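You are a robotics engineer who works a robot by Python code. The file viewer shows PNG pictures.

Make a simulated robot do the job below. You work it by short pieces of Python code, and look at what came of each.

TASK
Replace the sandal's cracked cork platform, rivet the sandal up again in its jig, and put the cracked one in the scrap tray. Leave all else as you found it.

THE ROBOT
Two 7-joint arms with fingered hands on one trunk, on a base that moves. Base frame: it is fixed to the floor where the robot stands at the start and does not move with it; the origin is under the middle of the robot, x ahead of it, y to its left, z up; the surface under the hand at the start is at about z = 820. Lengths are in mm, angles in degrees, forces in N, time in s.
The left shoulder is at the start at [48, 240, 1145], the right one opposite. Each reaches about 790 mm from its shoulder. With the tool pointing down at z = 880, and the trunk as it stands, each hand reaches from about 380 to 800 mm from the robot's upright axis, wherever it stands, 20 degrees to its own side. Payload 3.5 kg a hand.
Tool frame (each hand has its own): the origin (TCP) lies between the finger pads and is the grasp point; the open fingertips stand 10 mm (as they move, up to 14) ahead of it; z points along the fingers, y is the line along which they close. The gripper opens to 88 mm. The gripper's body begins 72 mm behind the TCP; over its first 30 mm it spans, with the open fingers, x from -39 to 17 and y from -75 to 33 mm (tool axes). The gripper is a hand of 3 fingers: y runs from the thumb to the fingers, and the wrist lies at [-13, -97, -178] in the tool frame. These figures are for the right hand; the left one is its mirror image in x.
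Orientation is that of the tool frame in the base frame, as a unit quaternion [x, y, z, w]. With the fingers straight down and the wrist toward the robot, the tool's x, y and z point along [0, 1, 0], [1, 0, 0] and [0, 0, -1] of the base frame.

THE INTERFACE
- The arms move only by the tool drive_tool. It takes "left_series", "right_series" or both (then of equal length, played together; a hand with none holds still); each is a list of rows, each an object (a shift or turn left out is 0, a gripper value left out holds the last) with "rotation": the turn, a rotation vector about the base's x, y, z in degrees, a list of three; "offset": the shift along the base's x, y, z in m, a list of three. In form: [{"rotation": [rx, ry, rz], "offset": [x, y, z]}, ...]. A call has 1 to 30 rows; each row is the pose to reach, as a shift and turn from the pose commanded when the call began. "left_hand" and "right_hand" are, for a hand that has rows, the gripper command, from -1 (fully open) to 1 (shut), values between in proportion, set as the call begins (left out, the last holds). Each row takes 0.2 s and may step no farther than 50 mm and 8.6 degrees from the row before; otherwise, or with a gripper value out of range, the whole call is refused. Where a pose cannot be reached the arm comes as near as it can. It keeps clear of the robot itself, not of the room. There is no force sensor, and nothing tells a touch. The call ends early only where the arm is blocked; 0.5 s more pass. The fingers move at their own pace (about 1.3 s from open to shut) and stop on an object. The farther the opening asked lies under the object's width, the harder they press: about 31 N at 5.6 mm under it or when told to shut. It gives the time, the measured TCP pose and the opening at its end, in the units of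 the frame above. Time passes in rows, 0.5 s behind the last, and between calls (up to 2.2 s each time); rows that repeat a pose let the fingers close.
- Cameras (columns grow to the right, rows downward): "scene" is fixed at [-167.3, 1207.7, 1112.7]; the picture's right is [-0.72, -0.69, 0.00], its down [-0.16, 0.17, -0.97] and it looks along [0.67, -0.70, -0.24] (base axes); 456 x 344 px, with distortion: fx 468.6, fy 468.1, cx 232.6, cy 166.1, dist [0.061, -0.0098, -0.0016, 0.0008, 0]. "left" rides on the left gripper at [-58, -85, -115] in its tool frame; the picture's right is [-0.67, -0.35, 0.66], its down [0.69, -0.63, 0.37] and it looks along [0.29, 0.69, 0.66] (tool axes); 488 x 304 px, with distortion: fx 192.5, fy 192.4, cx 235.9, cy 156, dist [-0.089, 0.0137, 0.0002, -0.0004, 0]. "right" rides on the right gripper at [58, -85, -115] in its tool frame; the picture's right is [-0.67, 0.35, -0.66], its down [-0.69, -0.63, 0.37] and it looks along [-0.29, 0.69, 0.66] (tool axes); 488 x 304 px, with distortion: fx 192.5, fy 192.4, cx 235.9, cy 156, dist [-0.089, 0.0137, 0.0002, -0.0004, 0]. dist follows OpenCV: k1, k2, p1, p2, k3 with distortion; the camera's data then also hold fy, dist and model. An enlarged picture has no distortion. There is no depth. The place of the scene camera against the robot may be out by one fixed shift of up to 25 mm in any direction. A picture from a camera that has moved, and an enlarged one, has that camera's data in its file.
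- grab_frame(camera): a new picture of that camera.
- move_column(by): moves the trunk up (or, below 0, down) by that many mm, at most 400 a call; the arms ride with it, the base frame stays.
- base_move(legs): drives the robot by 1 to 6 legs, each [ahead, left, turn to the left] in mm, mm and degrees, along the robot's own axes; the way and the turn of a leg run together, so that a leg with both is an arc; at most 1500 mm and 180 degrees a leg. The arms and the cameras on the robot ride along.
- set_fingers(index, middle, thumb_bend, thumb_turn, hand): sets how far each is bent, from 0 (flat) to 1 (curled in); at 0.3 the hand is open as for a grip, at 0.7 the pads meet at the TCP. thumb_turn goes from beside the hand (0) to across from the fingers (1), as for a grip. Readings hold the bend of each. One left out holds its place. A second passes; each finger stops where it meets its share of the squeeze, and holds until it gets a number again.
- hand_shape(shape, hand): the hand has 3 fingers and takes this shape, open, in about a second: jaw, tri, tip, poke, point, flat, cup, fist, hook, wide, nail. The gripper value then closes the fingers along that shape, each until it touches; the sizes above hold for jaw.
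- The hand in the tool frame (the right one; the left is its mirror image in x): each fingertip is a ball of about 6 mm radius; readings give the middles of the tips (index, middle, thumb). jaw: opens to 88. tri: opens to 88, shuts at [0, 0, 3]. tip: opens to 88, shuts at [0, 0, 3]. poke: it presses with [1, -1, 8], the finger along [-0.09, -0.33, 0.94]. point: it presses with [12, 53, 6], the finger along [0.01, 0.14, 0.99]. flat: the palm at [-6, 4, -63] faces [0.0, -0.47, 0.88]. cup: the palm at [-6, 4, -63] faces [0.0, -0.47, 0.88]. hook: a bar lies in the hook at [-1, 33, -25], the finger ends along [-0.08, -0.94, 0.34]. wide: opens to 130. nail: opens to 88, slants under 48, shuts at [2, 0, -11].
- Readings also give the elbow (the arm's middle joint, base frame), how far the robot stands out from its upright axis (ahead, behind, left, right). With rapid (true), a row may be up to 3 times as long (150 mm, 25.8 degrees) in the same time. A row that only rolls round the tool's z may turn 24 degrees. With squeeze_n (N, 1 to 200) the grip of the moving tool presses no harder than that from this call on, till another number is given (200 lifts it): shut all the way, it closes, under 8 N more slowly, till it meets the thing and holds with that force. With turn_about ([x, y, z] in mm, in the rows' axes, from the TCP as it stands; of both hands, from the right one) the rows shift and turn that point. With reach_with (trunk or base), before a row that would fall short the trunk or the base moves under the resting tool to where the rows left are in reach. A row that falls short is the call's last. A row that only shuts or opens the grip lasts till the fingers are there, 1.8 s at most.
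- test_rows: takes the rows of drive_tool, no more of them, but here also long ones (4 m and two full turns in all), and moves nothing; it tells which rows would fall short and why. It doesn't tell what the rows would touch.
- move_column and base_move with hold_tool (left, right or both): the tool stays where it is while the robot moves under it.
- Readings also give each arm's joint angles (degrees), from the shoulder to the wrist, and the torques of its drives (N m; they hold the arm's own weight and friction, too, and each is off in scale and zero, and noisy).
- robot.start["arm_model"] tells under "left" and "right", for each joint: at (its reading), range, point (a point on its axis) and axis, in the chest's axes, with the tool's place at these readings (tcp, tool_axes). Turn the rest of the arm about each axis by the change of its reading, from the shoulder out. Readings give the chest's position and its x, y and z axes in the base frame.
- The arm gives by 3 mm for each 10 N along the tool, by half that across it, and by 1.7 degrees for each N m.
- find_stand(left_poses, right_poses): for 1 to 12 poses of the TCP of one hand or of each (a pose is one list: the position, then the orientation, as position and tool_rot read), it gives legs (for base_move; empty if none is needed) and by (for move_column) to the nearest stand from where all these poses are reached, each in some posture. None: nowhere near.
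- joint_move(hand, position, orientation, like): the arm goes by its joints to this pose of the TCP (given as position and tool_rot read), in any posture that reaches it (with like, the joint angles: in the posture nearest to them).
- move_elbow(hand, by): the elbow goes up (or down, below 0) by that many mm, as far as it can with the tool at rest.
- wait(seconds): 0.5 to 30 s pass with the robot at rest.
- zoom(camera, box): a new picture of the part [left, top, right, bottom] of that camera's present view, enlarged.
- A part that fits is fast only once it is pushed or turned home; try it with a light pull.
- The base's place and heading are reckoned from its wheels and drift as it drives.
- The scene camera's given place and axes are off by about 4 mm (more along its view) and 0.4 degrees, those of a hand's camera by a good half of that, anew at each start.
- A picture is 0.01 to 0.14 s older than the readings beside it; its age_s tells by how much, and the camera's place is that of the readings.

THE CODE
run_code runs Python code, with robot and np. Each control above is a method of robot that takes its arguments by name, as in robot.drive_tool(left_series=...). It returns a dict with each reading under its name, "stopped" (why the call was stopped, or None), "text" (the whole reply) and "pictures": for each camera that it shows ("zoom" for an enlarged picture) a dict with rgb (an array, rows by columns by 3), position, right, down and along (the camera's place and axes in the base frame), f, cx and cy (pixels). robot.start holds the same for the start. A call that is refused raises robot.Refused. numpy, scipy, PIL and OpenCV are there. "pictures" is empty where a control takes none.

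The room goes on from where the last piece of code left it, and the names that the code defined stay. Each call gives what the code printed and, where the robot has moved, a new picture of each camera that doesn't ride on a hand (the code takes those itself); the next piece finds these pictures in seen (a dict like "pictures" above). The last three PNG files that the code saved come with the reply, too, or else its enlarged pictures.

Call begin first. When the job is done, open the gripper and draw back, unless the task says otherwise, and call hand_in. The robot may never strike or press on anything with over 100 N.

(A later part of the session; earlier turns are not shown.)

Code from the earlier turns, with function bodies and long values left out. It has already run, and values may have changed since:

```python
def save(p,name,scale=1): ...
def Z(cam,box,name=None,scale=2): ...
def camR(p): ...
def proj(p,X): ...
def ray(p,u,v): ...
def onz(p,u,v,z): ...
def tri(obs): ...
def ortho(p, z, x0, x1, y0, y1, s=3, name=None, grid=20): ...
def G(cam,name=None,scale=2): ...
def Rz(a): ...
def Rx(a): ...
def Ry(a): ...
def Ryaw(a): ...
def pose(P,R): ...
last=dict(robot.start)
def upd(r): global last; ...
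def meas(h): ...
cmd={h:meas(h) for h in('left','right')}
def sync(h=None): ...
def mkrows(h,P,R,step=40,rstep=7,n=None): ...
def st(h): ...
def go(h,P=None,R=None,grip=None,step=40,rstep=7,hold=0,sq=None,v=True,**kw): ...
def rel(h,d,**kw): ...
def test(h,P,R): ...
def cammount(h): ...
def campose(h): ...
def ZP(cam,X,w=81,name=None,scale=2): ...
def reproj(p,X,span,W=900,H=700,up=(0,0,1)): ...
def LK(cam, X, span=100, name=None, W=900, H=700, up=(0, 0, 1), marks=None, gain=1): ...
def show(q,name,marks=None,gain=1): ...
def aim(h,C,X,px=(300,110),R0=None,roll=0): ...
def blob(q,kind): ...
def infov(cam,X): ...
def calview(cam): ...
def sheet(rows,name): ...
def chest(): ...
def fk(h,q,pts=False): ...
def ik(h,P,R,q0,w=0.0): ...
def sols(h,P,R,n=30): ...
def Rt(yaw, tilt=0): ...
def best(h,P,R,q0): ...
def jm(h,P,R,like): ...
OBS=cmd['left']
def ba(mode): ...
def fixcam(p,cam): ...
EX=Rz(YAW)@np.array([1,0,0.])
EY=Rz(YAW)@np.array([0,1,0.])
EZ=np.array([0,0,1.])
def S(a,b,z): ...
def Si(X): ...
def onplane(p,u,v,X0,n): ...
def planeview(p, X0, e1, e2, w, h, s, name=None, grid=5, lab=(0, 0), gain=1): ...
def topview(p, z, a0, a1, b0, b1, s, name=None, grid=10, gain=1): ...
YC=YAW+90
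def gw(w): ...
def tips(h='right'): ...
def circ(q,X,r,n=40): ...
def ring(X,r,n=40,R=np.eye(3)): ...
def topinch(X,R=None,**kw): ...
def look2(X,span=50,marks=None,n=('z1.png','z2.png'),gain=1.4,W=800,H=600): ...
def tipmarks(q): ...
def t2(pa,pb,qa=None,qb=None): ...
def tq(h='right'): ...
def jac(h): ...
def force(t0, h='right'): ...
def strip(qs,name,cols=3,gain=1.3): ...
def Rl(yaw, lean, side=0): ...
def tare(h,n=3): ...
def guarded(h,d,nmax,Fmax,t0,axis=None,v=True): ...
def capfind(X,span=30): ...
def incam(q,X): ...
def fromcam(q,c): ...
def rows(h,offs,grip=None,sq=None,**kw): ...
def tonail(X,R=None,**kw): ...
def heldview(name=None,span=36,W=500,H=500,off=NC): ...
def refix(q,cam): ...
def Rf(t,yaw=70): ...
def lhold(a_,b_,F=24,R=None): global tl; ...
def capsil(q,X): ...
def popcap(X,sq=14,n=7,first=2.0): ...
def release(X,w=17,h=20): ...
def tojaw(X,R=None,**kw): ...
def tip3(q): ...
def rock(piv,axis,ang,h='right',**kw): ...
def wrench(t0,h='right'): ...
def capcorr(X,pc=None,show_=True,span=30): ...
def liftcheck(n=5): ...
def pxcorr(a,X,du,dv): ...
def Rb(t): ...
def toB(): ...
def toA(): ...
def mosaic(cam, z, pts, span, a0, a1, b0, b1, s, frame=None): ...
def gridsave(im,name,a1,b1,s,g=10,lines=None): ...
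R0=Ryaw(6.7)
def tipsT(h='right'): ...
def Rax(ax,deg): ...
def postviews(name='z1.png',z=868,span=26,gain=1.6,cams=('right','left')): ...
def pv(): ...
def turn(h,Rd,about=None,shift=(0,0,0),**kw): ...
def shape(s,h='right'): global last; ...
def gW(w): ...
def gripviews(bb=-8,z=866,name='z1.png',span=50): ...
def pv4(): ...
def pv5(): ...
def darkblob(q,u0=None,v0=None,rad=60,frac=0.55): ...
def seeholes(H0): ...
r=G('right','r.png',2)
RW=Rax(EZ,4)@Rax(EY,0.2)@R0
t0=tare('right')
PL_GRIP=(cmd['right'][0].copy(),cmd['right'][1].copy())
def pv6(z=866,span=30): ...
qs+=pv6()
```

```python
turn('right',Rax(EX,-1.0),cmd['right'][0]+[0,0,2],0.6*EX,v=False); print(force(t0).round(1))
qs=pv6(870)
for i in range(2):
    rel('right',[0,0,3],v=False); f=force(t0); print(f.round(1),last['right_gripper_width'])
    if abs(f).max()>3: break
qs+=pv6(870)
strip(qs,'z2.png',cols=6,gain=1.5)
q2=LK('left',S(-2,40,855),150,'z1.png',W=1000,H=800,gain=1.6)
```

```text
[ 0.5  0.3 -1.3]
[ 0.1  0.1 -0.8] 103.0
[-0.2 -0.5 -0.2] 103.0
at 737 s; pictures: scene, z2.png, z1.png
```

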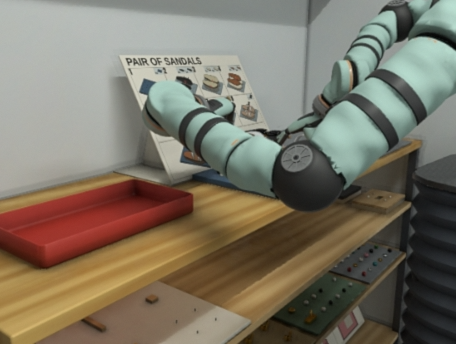

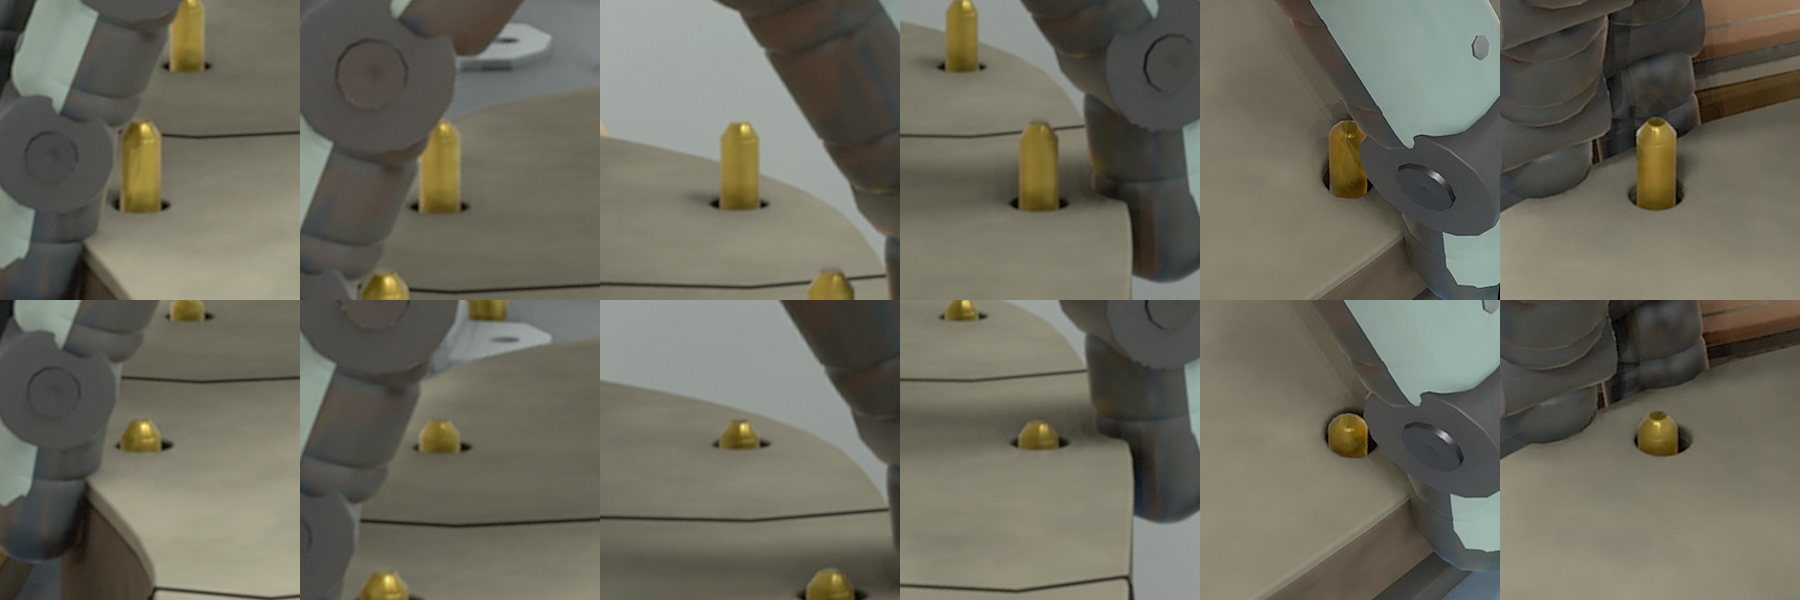

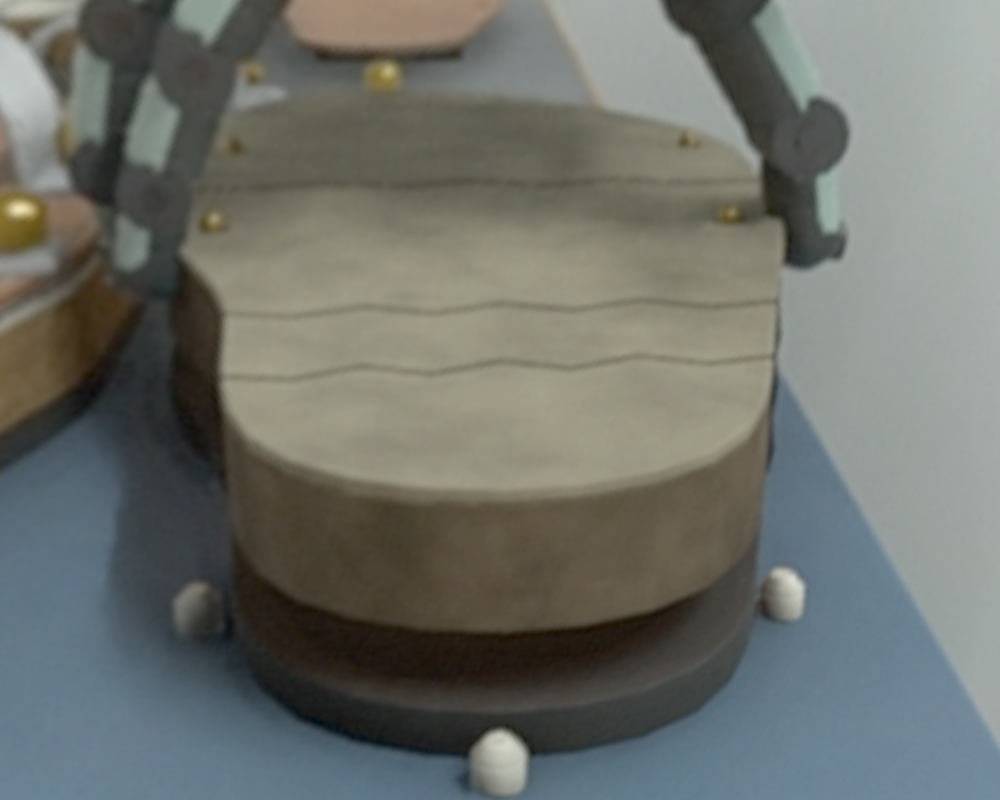

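```python
PL_MID=(cmd['right'][0].copy(),cmd['right'][1].copy())
rel('right',0.3*EY+0.1*EX,v=False)
for i in range(5):
    rel('right',[0,0,4],v=False); f=force(t0); print(round(cmd['right'][0][2],1),f.round(1),last['right_gripper_width'])
    if abs(f).max()>3: break
else:
    rel('right',[0,0,4])
PL_TOP=(cmd['right'][0].copy(),cmd['right'][1].copy()); print(Si(PL_TOP[0]))
PL_REF_R=G('right','r.png',2)
PL_REF_L=LK('left',S(-2,40,875),150,'z1.png',W=1000,H=800,gain=1.6)
ZT=PL_TOP[0][2]-PL_GRIP[0][2]+861.7-0.8
HOLES=[(-44.3,-1.3),(43.6,-1.2),(-46.3,-61.7),(45.6,-61.3)]
PL_REF_H=[LK('right',S(a_,b_,ZT),30,None,W=400,H=400) for a_,b_ in HOLES[:3]]
strip(PL_REF_H,'z2.png',cols=3,gain=1.4); print(ZT)
```

```text
869.2 [ 0.4 -0.3 -1.2] 103.0
873.2 [ 0.2  0.2 -0.8] 103.0
877.2 [-0.4 -0.2 -0.4] 103.0
881.2 [ 0.  -0.  -0.7] 103.0
885.2 [ 0.1 -0.1 -1. ] 103.0
right P=[430.9 386.1 889.1] dP=[-0.86  0.36 -0.09] dR=[-0.24  0.32  0.  ] w=102.0
[ -0.3   -0.93 889.19]
894.9003046096873
at 741 s; pictures: scene, r.png, z1.png, z2.png
```

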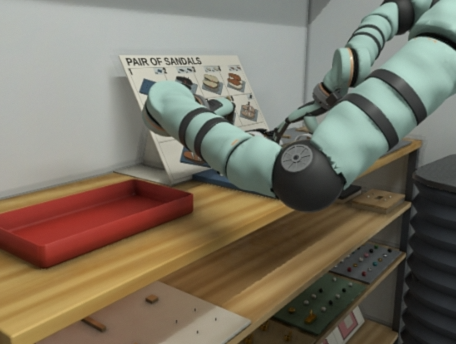

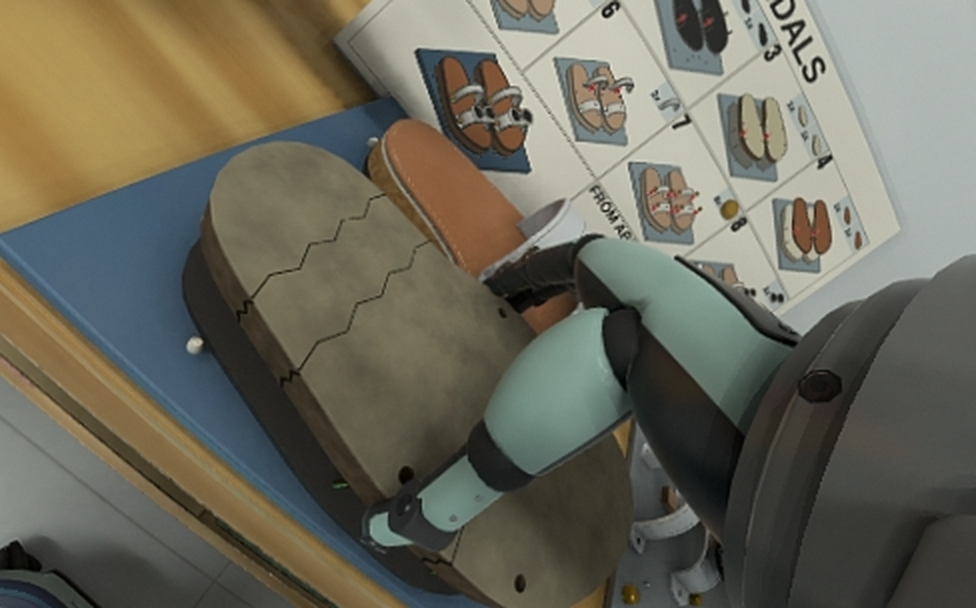

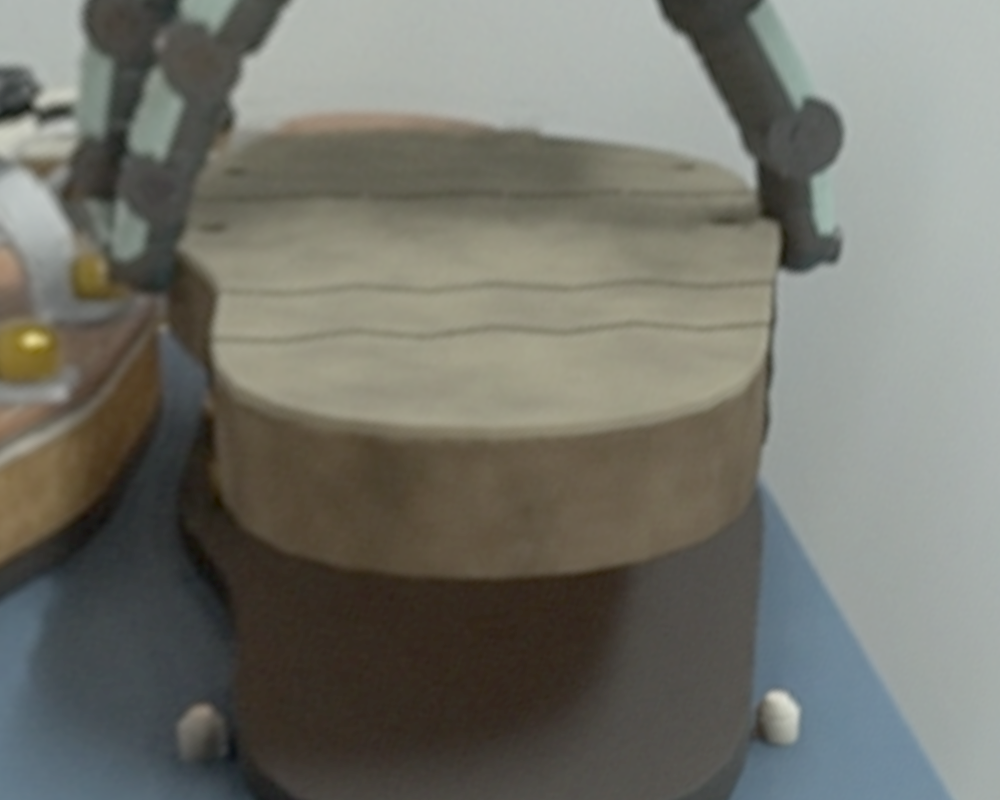

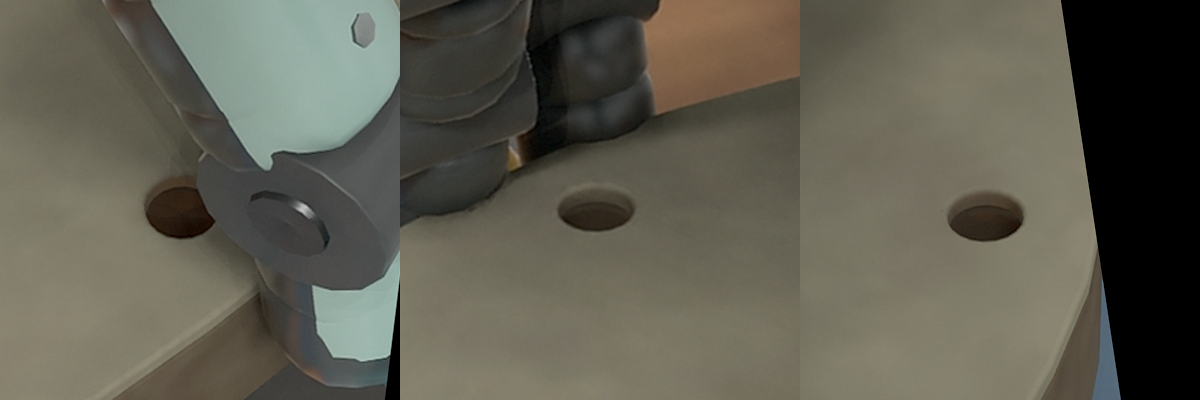

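```python
PL_REF_HL=[LK('left',S(a_,b_,ZT),30,None,W=400,H=400) for a_,b_ in HOLES]
PL_REF_P=LK('right',S(-44.3,-1.3,850),50,'z1.png',W=600,H=600,gain=1.8)
LOUT=(OBS[0]+np.array([-50,220,60.]),OBS[1])
print(test('left',*LOUT))
RP=Rax(EZ,90)@PL_TOP[1]
print(test('right',S(50,218,940),RP))
print(test('right',S(50,218,833),RP))
```

```text
left hand would fall short: row 1 (row 1: joint 5 at its end (1 is at the shoulder); short by 53.0 mm and 0.0 degrees; another posture of the arm reaches the last pose; with reach_with the robot looks for a place from which the rows are in reach)
left fingertips at the last pose, as now bent (base frame): [[451.0, 755.0, 992.0], [445.0, 783.0, 1024.0], [435.0, 777.0, 1016.0]]
right hand would fall short: row 1 (row 1: the arm would meet the robot's body; short by 34.0 mm and 13.0 degrees; no clear posture reaches the last pose from here; it does with the base 71.0 mm ahead and 71.0 to the left; with reach_with the robot looks for a place from which the rows are in reach)
right fingertips at the last pose, as now bent (base frame): [[441.0, 663.0, 941.0], [454.0, 668.0, 942.0], [466.0, 554.0, 942.0]]
right hand would fall short: row 1 (row 1: the arm would meet the robot's body; short by 44.0 mm and 17.0 degrees; no clear posture reaches the last pose from here; it does with the base 71.0 mm ahead and 71.0 to the left; with reach_with the robot looks for a place from which the rows are in reach)
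right fingertips at the last pose, as now bent (base frame): [[441.0, 663.0, 834.0], [454.0, 668.0, 835.0], [466.0, 554.0, 835.0]]
at 741 s; pictures: scene, z1.png
```

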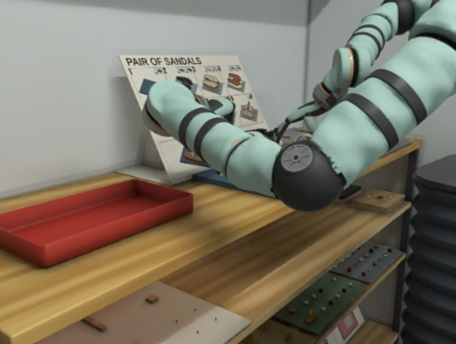

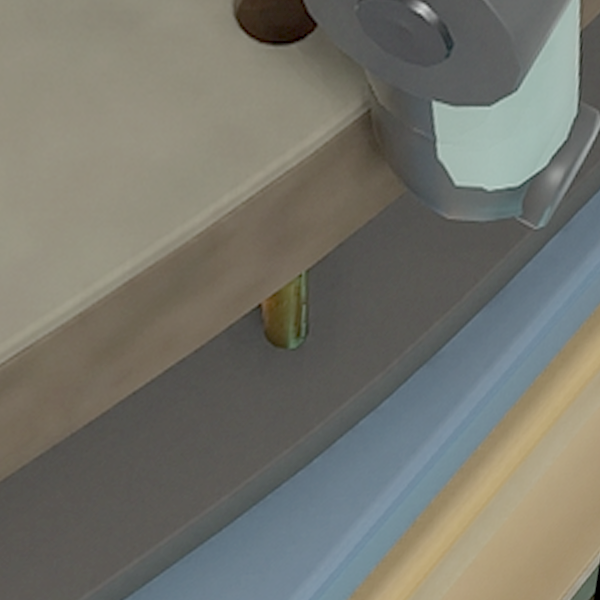

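```python
for yw in [25,45]:
    for d in [(-30,260,70),(0,300,100)]:
        print(yw,d,test('left',OBS[0]+np.array(d,float),Rz(yw)@OBS[1]).split('\n')[0])
```

```text
25 (-30, 260, 70) every row is in reach
25 (0, 300, 100) every row is in reach
45 (-30, 260, 70) every row is in reach
45 (0, 300, 100) every row is in reach
at 741 s; pictures: scene
```

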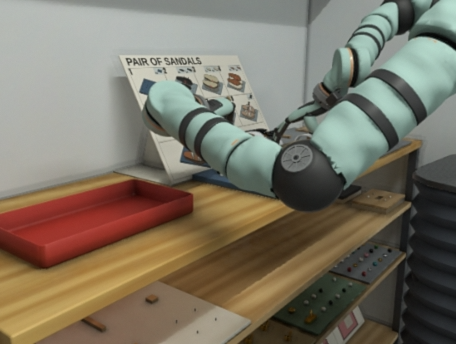

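```python
LOUT=(OBS[0]+np.array([-30,260,70.]),Rz(25)@OBS[1])
go('left',*LOUT,step=35)
print(last['left_elbow'],last['stands out'])
print(test('right',S(50,218,940),RP))
print(test('right',S(50,218,833),RP))
l=G('left','l.png',2)
```

```text
left P=[ 470.6  797.7 1002.2] dP=[-0.17  1.33 -3.09] dR=[-0.12  0.28  0.21] w=0.1
[112.4, 783.9, 1008.1] [504.0, 230.0, 711.0, 299.0]
right hand would fall short: row 1 (row 1: the arm would meet the robot's body; short by 34.0 mm and 13.0 degrees; no clear posture reaches the last pose from here; it does with the base 71.0 mm ahead and 71.0 to the left; with reach_with the robot looks for a place from which the rows are in reach)
right fingertips at the last pose, as now bent (base frame): [[440.0, 663.0, 941.0], [454.0, 669.0, 942.0], [466.0, 554.0, 942.0]]
right hand would fall short: row 1 (row 1: the arm would meet the robot's body; short by 44.0 mm and 17.0 degrees; no clear posture reaches the last pose from here; it does with the base 71.0 mm ahead and 71.0 to the left; with reach_with the robot looks for a place from which the rows are in reach)
right fingertips at the last pose, as now bent (base frame): [[440.0, 663.0, 834.0], [454.0, 669.0, 835.0], [466.0, 554.0, 835.0]]
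at 743 s; pictures: scene, l.png
```

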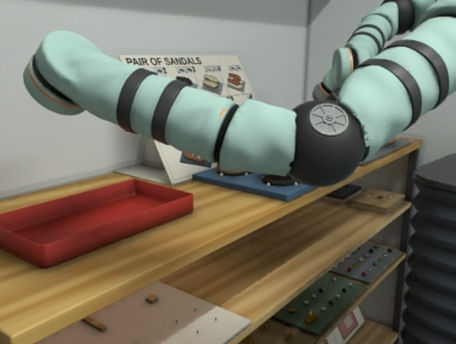

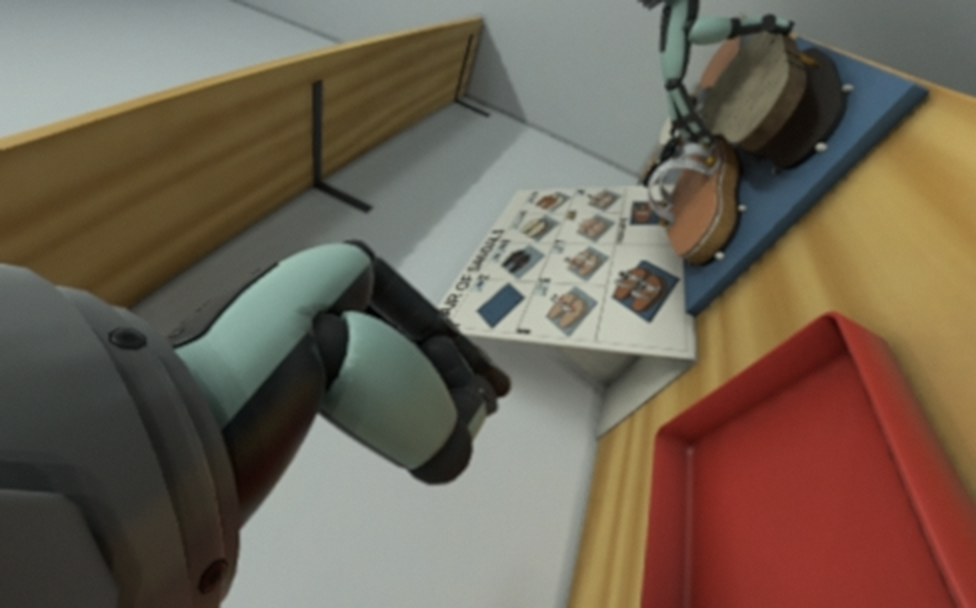

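```python
print(test('left',S(0,100,1000),R0))
print(test('left',S(0,-24,887),R0))
for P,R in [(S(0,-24,887),R0),(S(50,218,833),Ryaw(6.7-90)),(np.array([520,830,845.]),R0)]:
    ss=sols('left',P,R,n=25)
    print(P.round(0))
    for s_ in ss[:6]: print('  ',round(s_[0],1),s_[1].round(0),s_[2].round(0))
print(last['left_joint angles'], robot.start['arm_model']['left']['range'])
```

```text
every row is in reach
left fingertips at the last pose, as now bent (base frame): [[420.0, 483.0, 998.0], [418.0, 492.0, 1039.0], [419.0, 480.0, 1034.0]]
left hand would fall short: row 1 (row 1: the arm would meet the other arm; short by 81.0 mm and 14.0 degrees; the last pose is in reach with the trunk moved by -150.0 mm; with reach_with the robot looks for a place from which the rows are in reach)
left fingertips at the last pose, as now bent (base frame): [[434.0, 360.0, 885.0], [432.0, 369.0, 926.0], [434.0, 356.0, 921.0]]
[435. 363. 887.]
   20.8 [  26.   -2.  -24.  123.   36. -140.   83.] [169. 489. 868.]
   20.7 [  29.    4.  -27.  123.   44. -143.   92.] [186. 516. 873.]
   20.7 [  29.    4.  -27.  123.   44. -143.   93.] [186. 516. 873.]
   19.6 [  50.   32.  -50.  124.   72. -138.  129.] [283. 629. 969.]
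   19.3 [  42.   24.  -42.  124.   67. -145.  121.] [253. 602. 927.]
   19.0 [  67.   42.  -68.  125.   75. -123.  138.] [ 323.  651. 1053.]
[456. 609. 833.]
   54.2 [  29.   61.  -20.   89. -110.   92.   84.] [ 177.  769. 1014.]
   54.0 [ 39.  72. -42.  90. -88.  75.  86.] [ 189.  788. 1074.]
   53.3 [ 56.  79. -70.  91. -69.  61.  83.] [ 209.  789. 1129.]
   53.2 [ 61.  80. -77.  91. -64.  59.  82.] [ 214.  787. 1140.]
   45.7 [  28.   56.  -14.   89. -118.   99.   81.] [175. 757. 993.]
   44.8 [  26.   43.    1.   89.  119. -118.  -30.] [177. 719. 948.]
[520. 830. 845.]
   66.0 [ 21.  53.  10.  78.  73. -77.  18.] [147. 760. 979.]
   65.9 [ 23.  45.  19.  78.  68. -85.  15.] [159. 736. 956.]
   65.8 [ 23.  44.  21.  78.  67. -86.  14.] [162. 731. 952.]
   63.5 [ 25.  40.  25.  78.  64. -90.  12.] [170. 718. 944.]
   62.3 [ 36.  85. -46.  79.  91. -39.  25.] [ 153.  811. 1122.]
   62.1 [ 36.  85. -47.  79.  92. -38.  25.] [ 154.  811. 1124.]
[14.6, 58.9, 29.1, 70.1, 153.5, -99.8, -58.3] [[-66.0, 170.0], [-23.0, 147.0], [-147.0, 147.0], [2.0, 144.0], [-164.0, 164.0], [-164.0, 164.0], [-172.0, 172.0]]
at 743 s; pictures: scene
```

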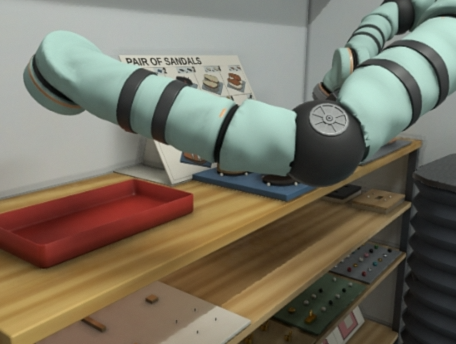

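```python
rel('right',[0,0,3],v=False)
rel('right',-8*EY,v=False)
t0=tare('right')
for i in range(10):
    rel('right',[0,0,-1.0],v=False); f=force(t0); print(round(cmd['right'][0][2],1),f.round(1))
    if f[2]>1.8: break
q2=LK('left',S(-2,20,875),170,'z1.png',W=1000,H=700,gain=1.6)
```

```text
891.2 [-0.3 -0.1  0.6]
890.2 [-0.4  0.   0.4]
889.2 [-0.2 -0.1  0.4]
888.2 [-0.5 -0.1  0.7]
887.2 [-0.3 -0.1  0.6]
886.2 [-0.5  0.   0.7]
885.2 [-0.2 -0.1  1.2]
884.2 [0.1 0.2 2.3]
at 749 s; pictures: scene, z1.png
```

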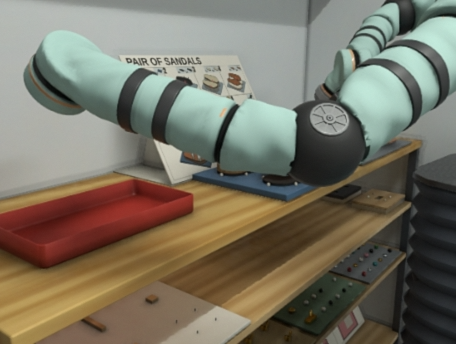

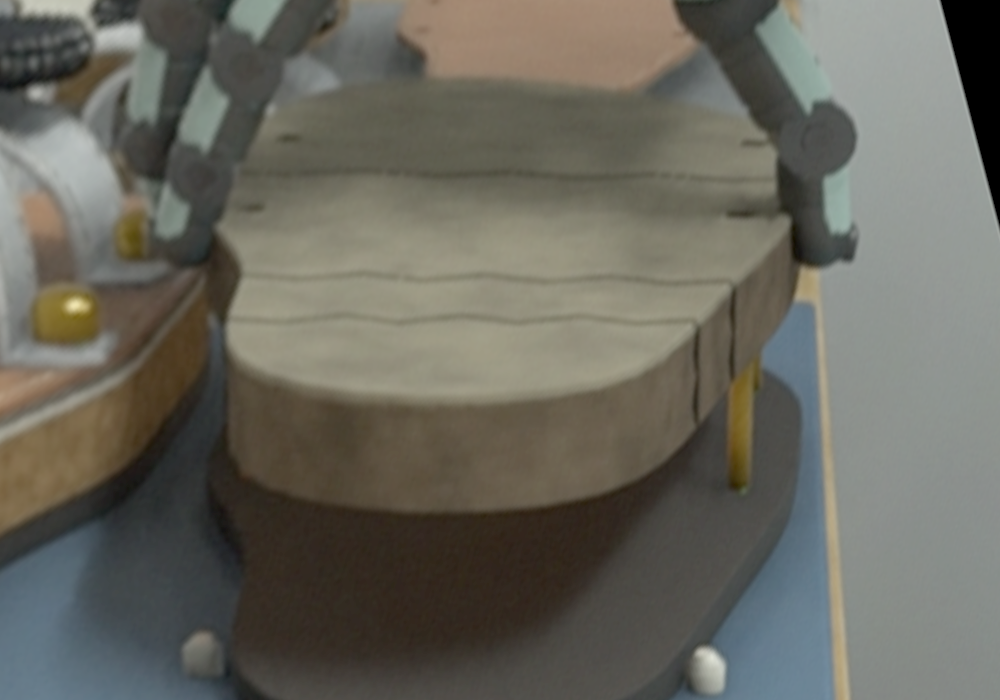

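```python
rel('right',[0,0,0.6],v=False)
go('right',grip=1,sq=3,hold=2,v=False)
go('right',grip=gW(111),sq=6,hold=3)
q2=LK('left',S(-2,20,875),170,'z1.png',W=1000,H=700,gain=1.6)
r=G('right','r.png',2)
```

```text
right P=[433.5 380.  884.5] dP=[ 0.81  2.2  -0.29] dR=[-0.24  0.32  0.  ] w=111.0
at 752 s; pictures: scene, z1.png, r.png
```

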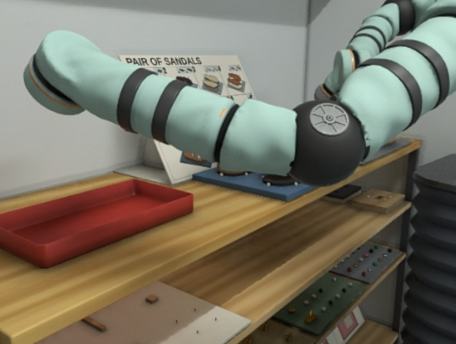

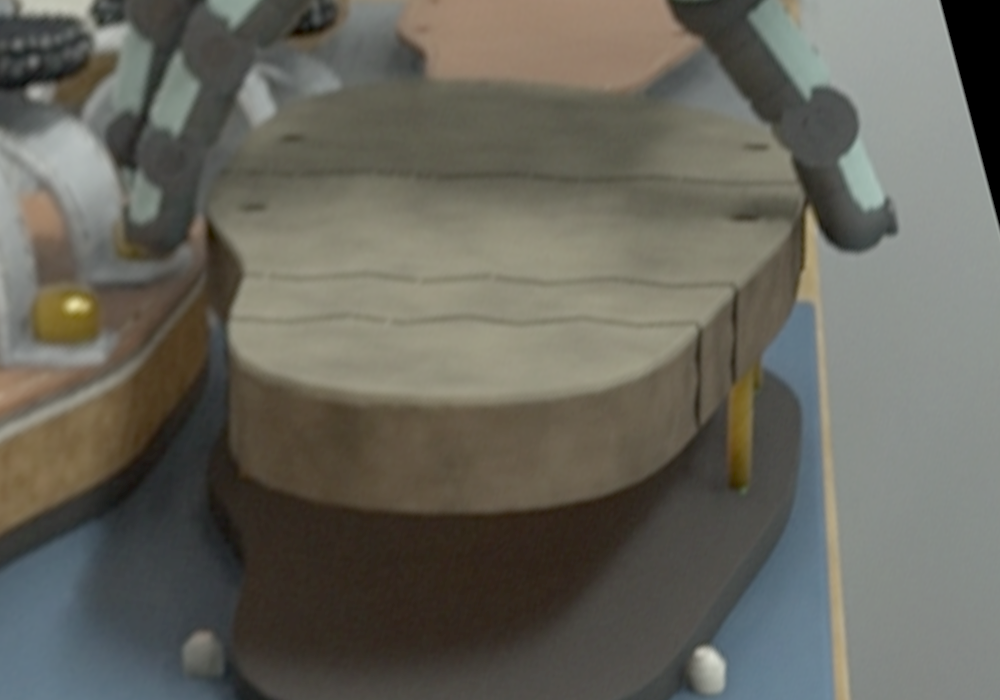

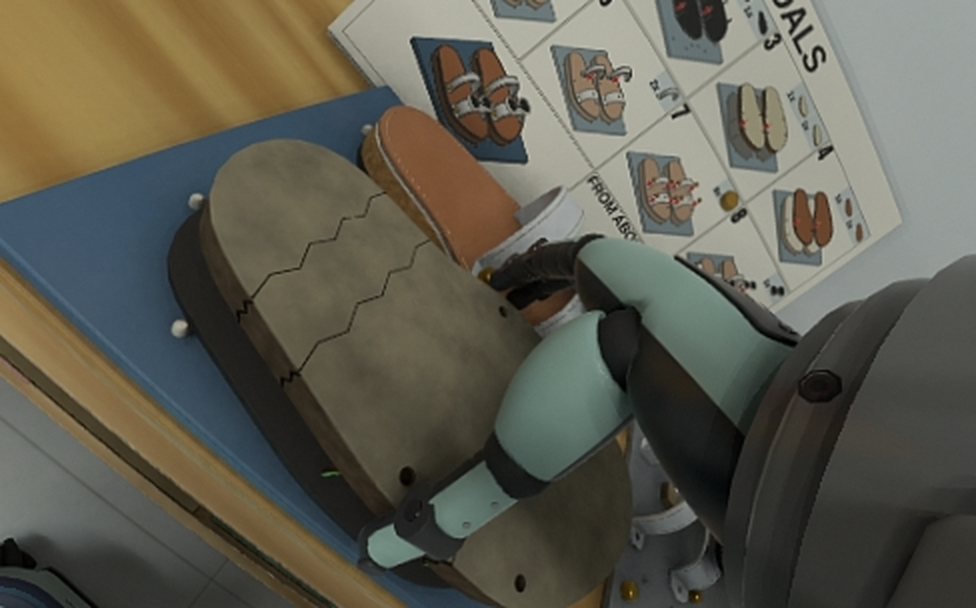

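```python
rel('right',[0,0,60],step=20)
go('right',S(20,-260,960),R0,step=35)
ROBS=(S(55,-215,935),Rt(YC,-25))
print(test('right',*ROBS))
print(test('right',S(55,-215,935),Rl(YC,25,0)))
print(Rt(YC,-25).round(2),Rl(YC,25,0).round(2))
r_=shape('wide','left')
go('left',S(0,150,1010),R0,step=35)
print(test('left',S(0,-24,960),R0)); print(last['left_joint angles'],last['left_elbow'])
```

```text
right P=[431.  376.2 946.2] dP=[-1.69 -1.6   1.41] dR=[-0.24  0.32  0.  ] w=111.0
right P=[480.9 131.4 959.6] dP=[-1.24  0.58 -0.4 ] dR=[ 0.01 -0.16 -0.05] w=111.0
every row is in reach
right fingertips at the last pose, as now bent (base frame): [[502.0, 240.0, 942.0], [514.0, 243.0, 935.0], [521.0, 119.0, 941.0]]
every row is in reach
right fingertips at the last pose, as now bent (base frame): [[500.0, 236.0, 914.0], [514.0, 238.0, 913.0], [518.0, 127.0, 967.0]]
[[-0.9  -0.12 -0.42]
 [-0.11  0.99 -0.05]
 [ 0.42 -0.   -0.91]] [[-0.99 -0.11  0.05]
 [-0.12  0.9  -0.42]
 [-0.   -0.42 -0.91]]
left P=[ 414.3  535.3 1009.2] dP=[-0.14 -0.38 -0.8 ] dR=[0.07 0.25 0.27] w=130.1
every row is in reach
left fingertips at the last pose, as now bent (base frame): [[507.0, 365.0, 972.0], [505.0, 380.0, 971.0], [365.0, 353.0, 973.0]]
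[51.5, 79.9, -31.1, 140.9, 95.3, -110.2, 111.1] [197.7, 793.0, 1145.4]
at 759 s; pictures: scene
```

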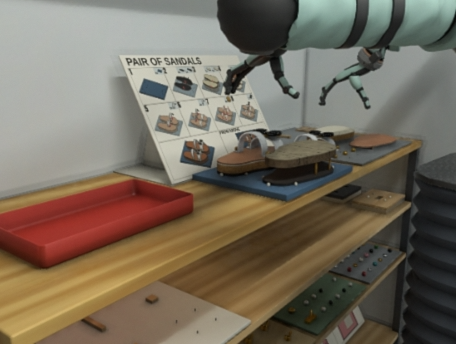

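```python
ROBS=(S(55,-225,940),Rl(YC,-25,0))
print(test('right',*ROBS).split('\n')[0])
go('right',*ROBS,step=30); print(last['right_elbow'])
go('left',S(0,-24,960),R0,grip=gW(116),sq=10,step=30); print(last['left_joint angles'],last['left_elbow'])
go('left',S(0,-24,905),R0,step=20); print(last['left_joint angles'],last['left_elbow'])
q2=LK('right',S(0,-24,895),170,'z1.png',W=1100,H=600,gain=1.5)
l=G('left','l.png',2)
topview(l,893,-80,90,-150,120,4,'t.png',grid=10,gain=1.3)
print([Si(t).round(1) for t in tips('left')])
```

```text
every row is in reach
right P=[513.5 170.1 940.1] dP=[0.68 0.44 0.1 ] dR=[0.23 0.   0.23] w=111.0
[296.0, -142.8, 1080.2]
left P=[435.2 363.1 958.8] dP=[ 0.46  0.23 -1.2 ] dR=[0.07 0.25 0.19] w=118.0
[73.6, 44.0, -60.8, 128.3, 93.3, -133.6, 143.8] [334.4, 648.9, 1096.1]
left P=[436.5 362.  904.1] dP=[ 1.76 -0.87 -0.9 ] dR=[0.07 0.25 0.19] w=118.2
[65.8, 41.4, -63.7, 125.9, 79.8, -128.6, 138.7] [323.2, 645.4, 1051.5]
[array([ 64.1, -29.5, 911.1]), array([ 65.7, -16.2, 909.7]), array([-61.9, -25.8, 911.6])]
at 766 s; pictures: scene, z1.png, l.png, t.png
```

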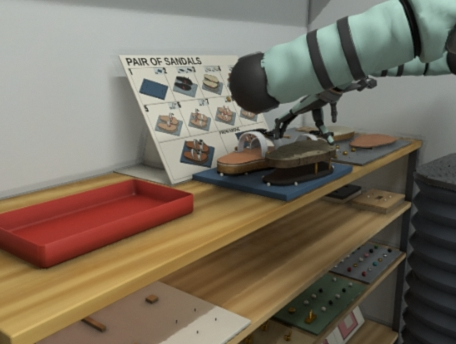

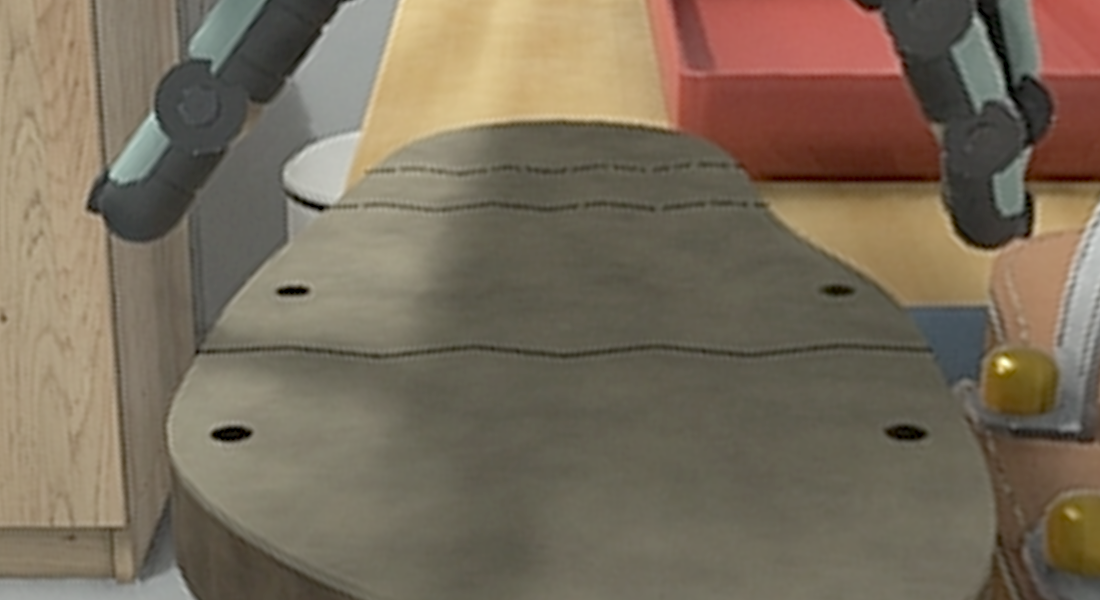

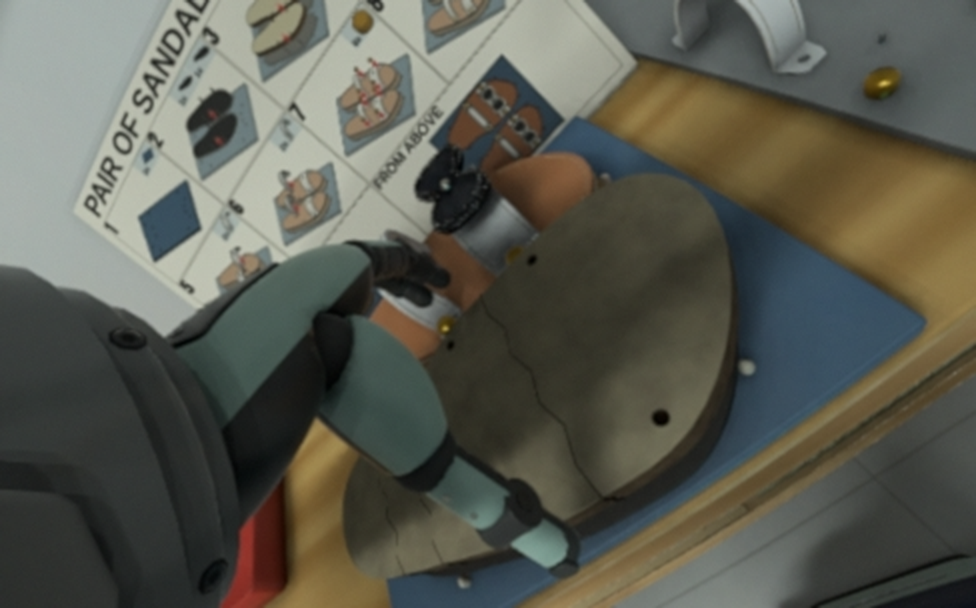

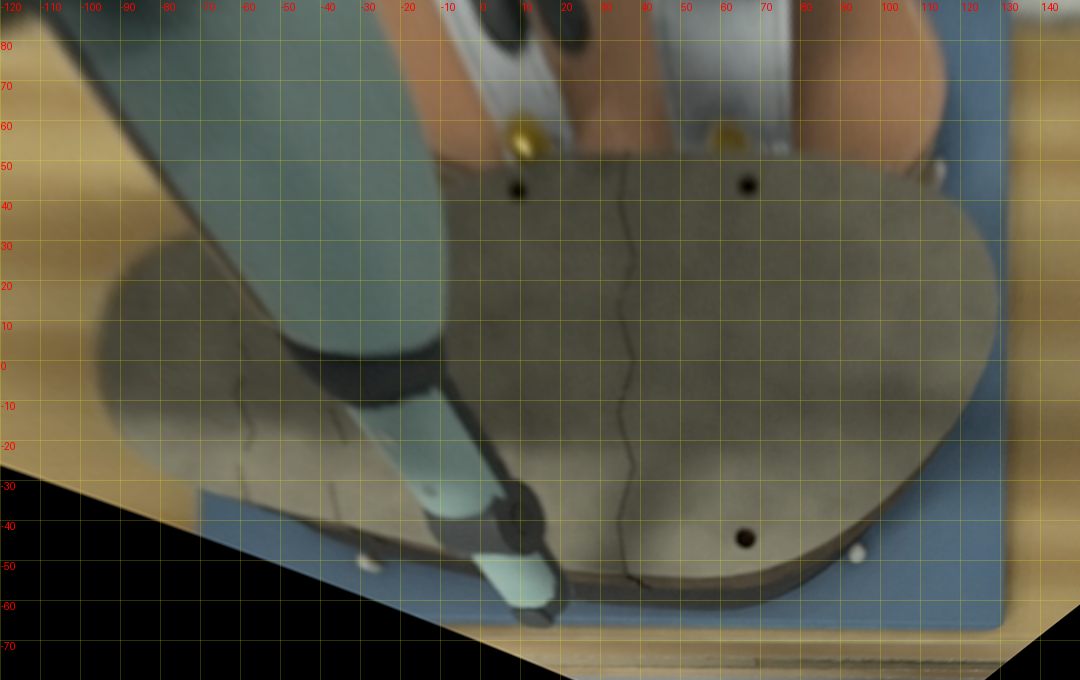

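```python
RL=Rax(EY,-0.5)@R0
go('left',S(0,-22,895),RL,grip=gW(113),sq=8,v=False)
t0=tare('left')
for z in [890,885.5]:
    go('left',S(0,-22,z),RL,v=False); print(force(t0,'left').round(1))
q1=LK('right',S(0,-24,890),150,None,W=1100,H=400)
go('left',grip=1,sq=7,hold=6,v=False)
go('left',grip=1,sq=15,hold=3); print(force(t0,'left').round(1),last['left_fingertips'])
q2=LK('right',S(0,-24,890),150,None,W=1100,H=400)
rel('left',[0,0,5],step=2.5); print(force(t0,'left').round(1),last['left_fingertips'])
q3=LK('right',S(0,-24,890),150,None,W=1100,H=400)
strip([q1,q2,q3],'z1.png',cols=1,gain=1.4)
```

```text
[-0.3 -0.4  0.7]
[-0.5  0.2  1.2]
left P=[435.7 364.2 886.9] dP=[ 1.19 -0.66  1.4 ] dR=[ 0.05 -0.06  0.27] w=104.1
[1.7 0.3 3.7] [[-5.8, 57.5, -2.4], [9.0, 57.6, -1.0], [0.3, -60.0, -4.1]]
left P=[435.2 363.8 890. ] dP=[ 0.69 -1.06 -0.5 ] dR=[0.05 0.1  0.11] w=103.9
[ 0.3 -0.  -1.6] [[-5.8, 57.5, -2.4], [9.3, 55.5, -0.8], [-0.8, -60.2, -3.5]]
at 772 s; pictures: scene, z1.png
```

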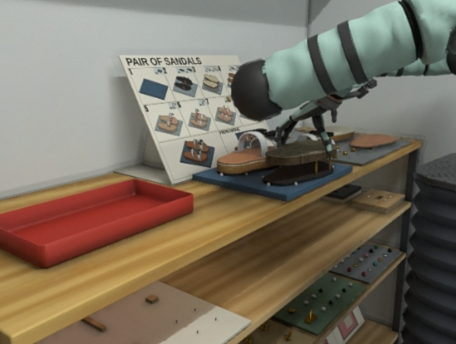

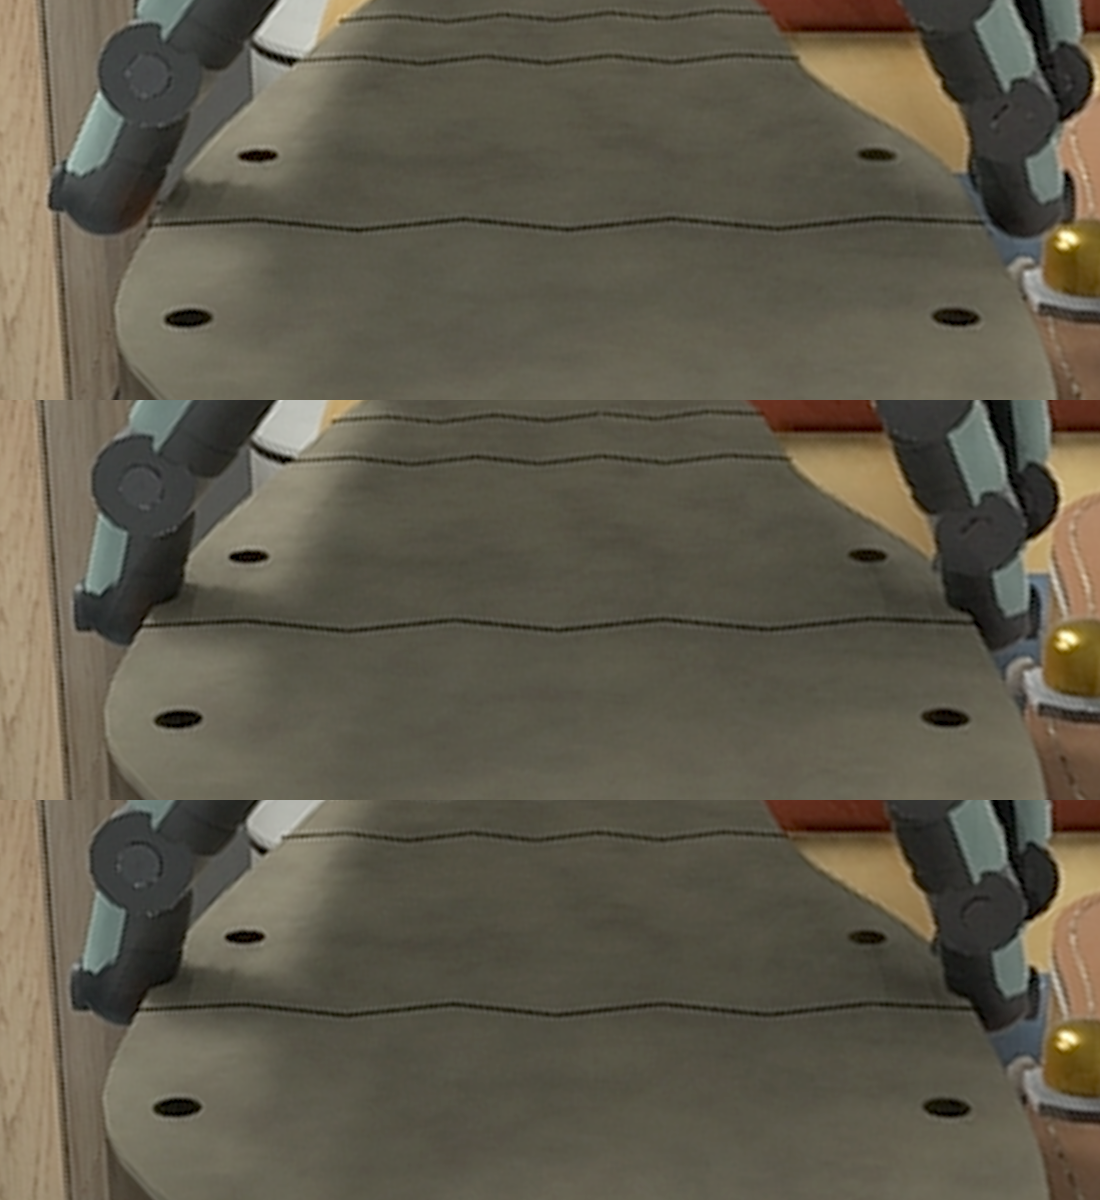

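```python
q1=LK('right',S(0,-24,890),190,None,W=1100,H=500)
rel('left',[0,0,6],step=3); print(force(t0,'left').round(1),last['left_fingertips'])
q2=LK('right',S(0,-24,896),190,None,W=1100,H=500)
upd(robot.wait(seconds=4))
q3=LK('right',S(0,-24,896),190,None,W=1100,H=500)
strip([q1,q2,q3],'z1.png',cols=1,gain=1.4)
q=LK('scene',S(0,-24,875),330,'z2.png',W=1000,H=500,gain=1.4)
```

```text
left P=[435.6 362.9 896.5] dP=[ 1.09 -1.96  0.  ] dR=[ 0.06 -0.06  0.11] w=102.7
[ 0.6 -0.7 -2. ] [[-5.8, 57.5, -2.4], [9.3, 55.5, -0.8], [0.3, -58.9, -3.2]]
at 777 s; pictures: scene, z1.png, z2.png
```

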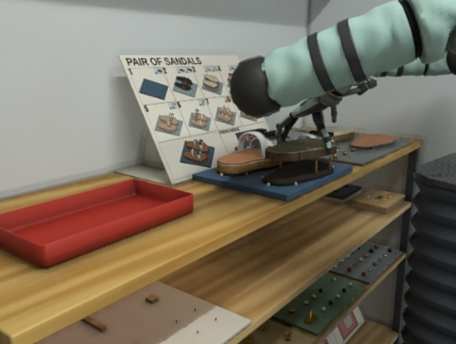

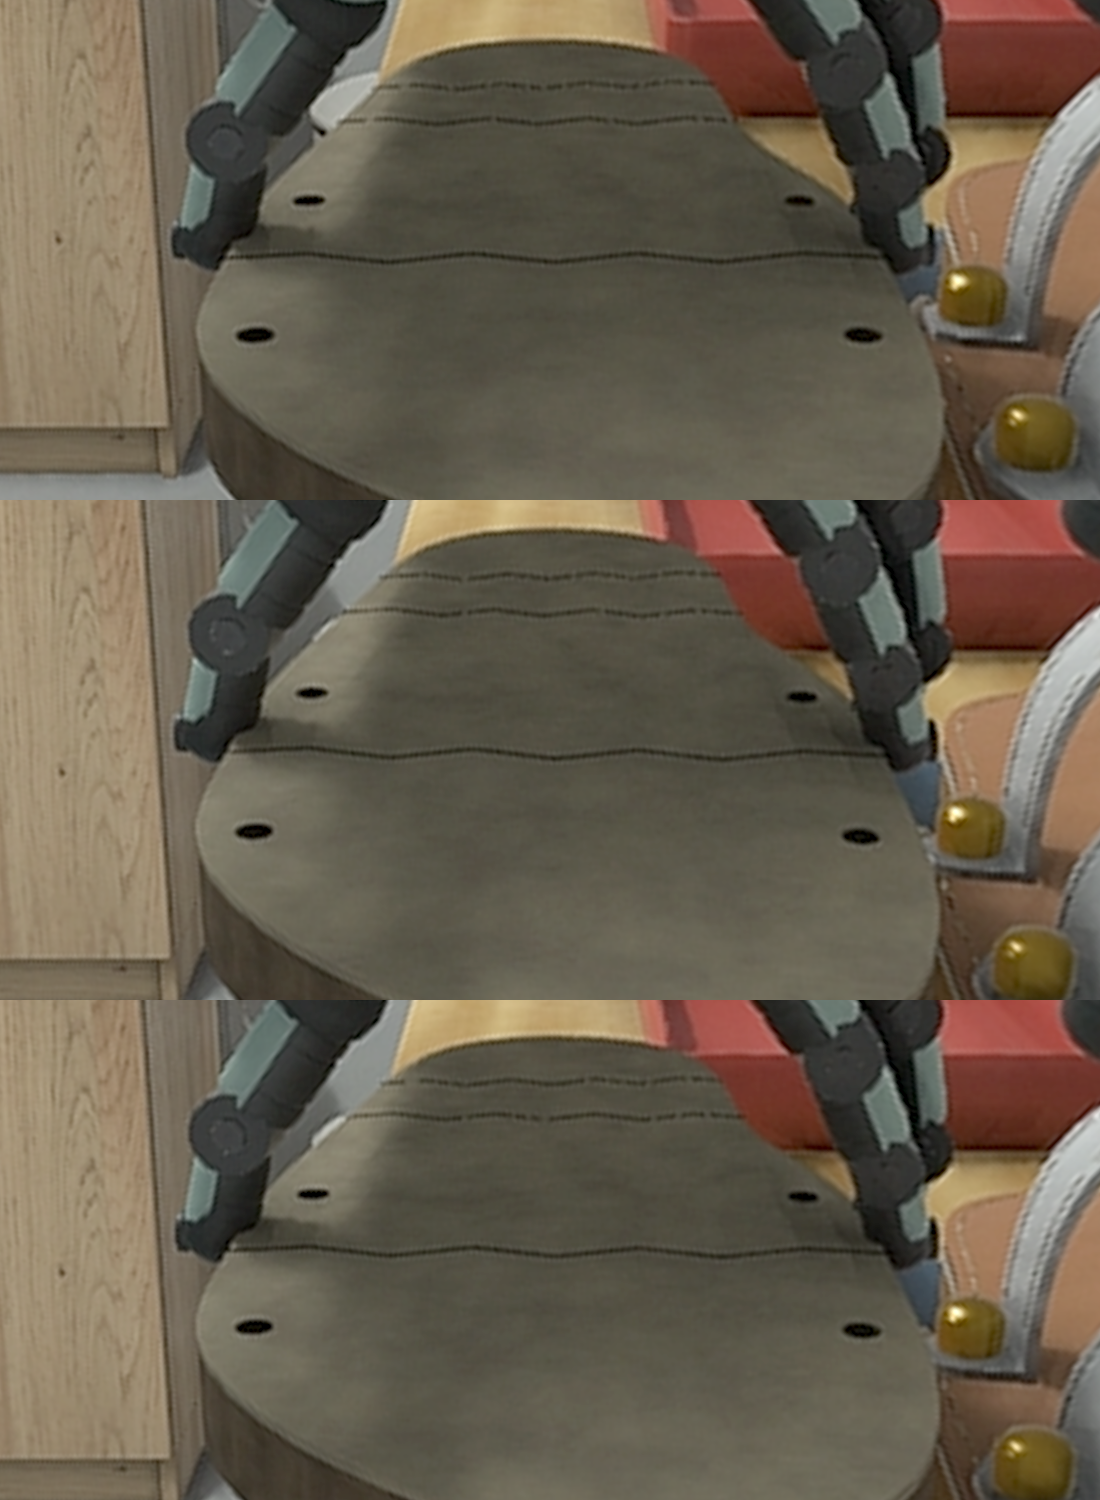

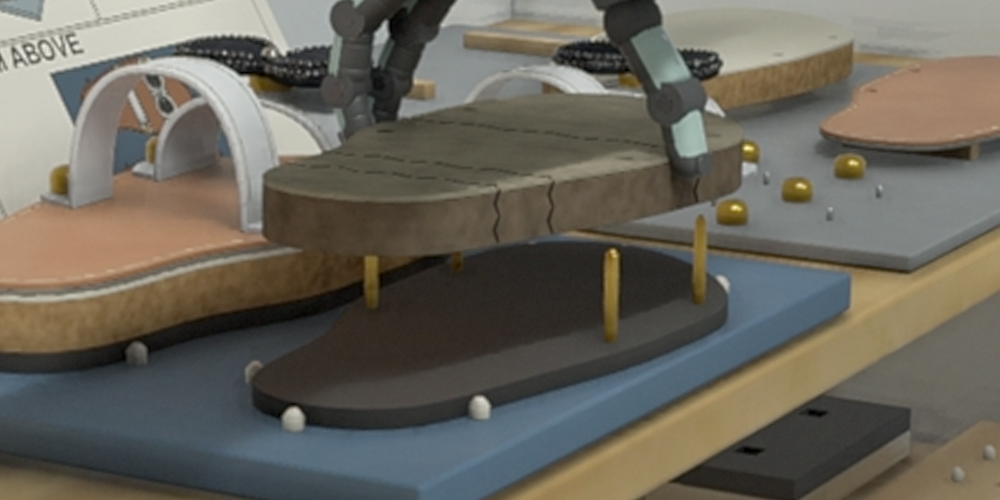

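```python
rel('left',[0,0,10],v=False)
print(test('left',S(20,215,905),RL).split('\n')[0])
go('left',S(20,215,905),RL,step=16); print(last['left_joint angles'],last['left_elbow'])
RLP=Rax(EZ,-90)@RL
print(test('left',S(52,218,900),RLP).split('\n')[0])
l=G('left','l.png',2)
```

```text
every row is in reach
left P=[427.9 602.5 905.2] dP=[ 1.18 -0.07  0.2 ] dR=[-0.03  0.01  0.11] w=103.8
[36.4, 89.6, -42.7, 133.9, 63.8, -74.8, 95.9] [143.0, 813.9, 1152.1]
every row is in reach
at 782 s; pictures: scene, l.png
```

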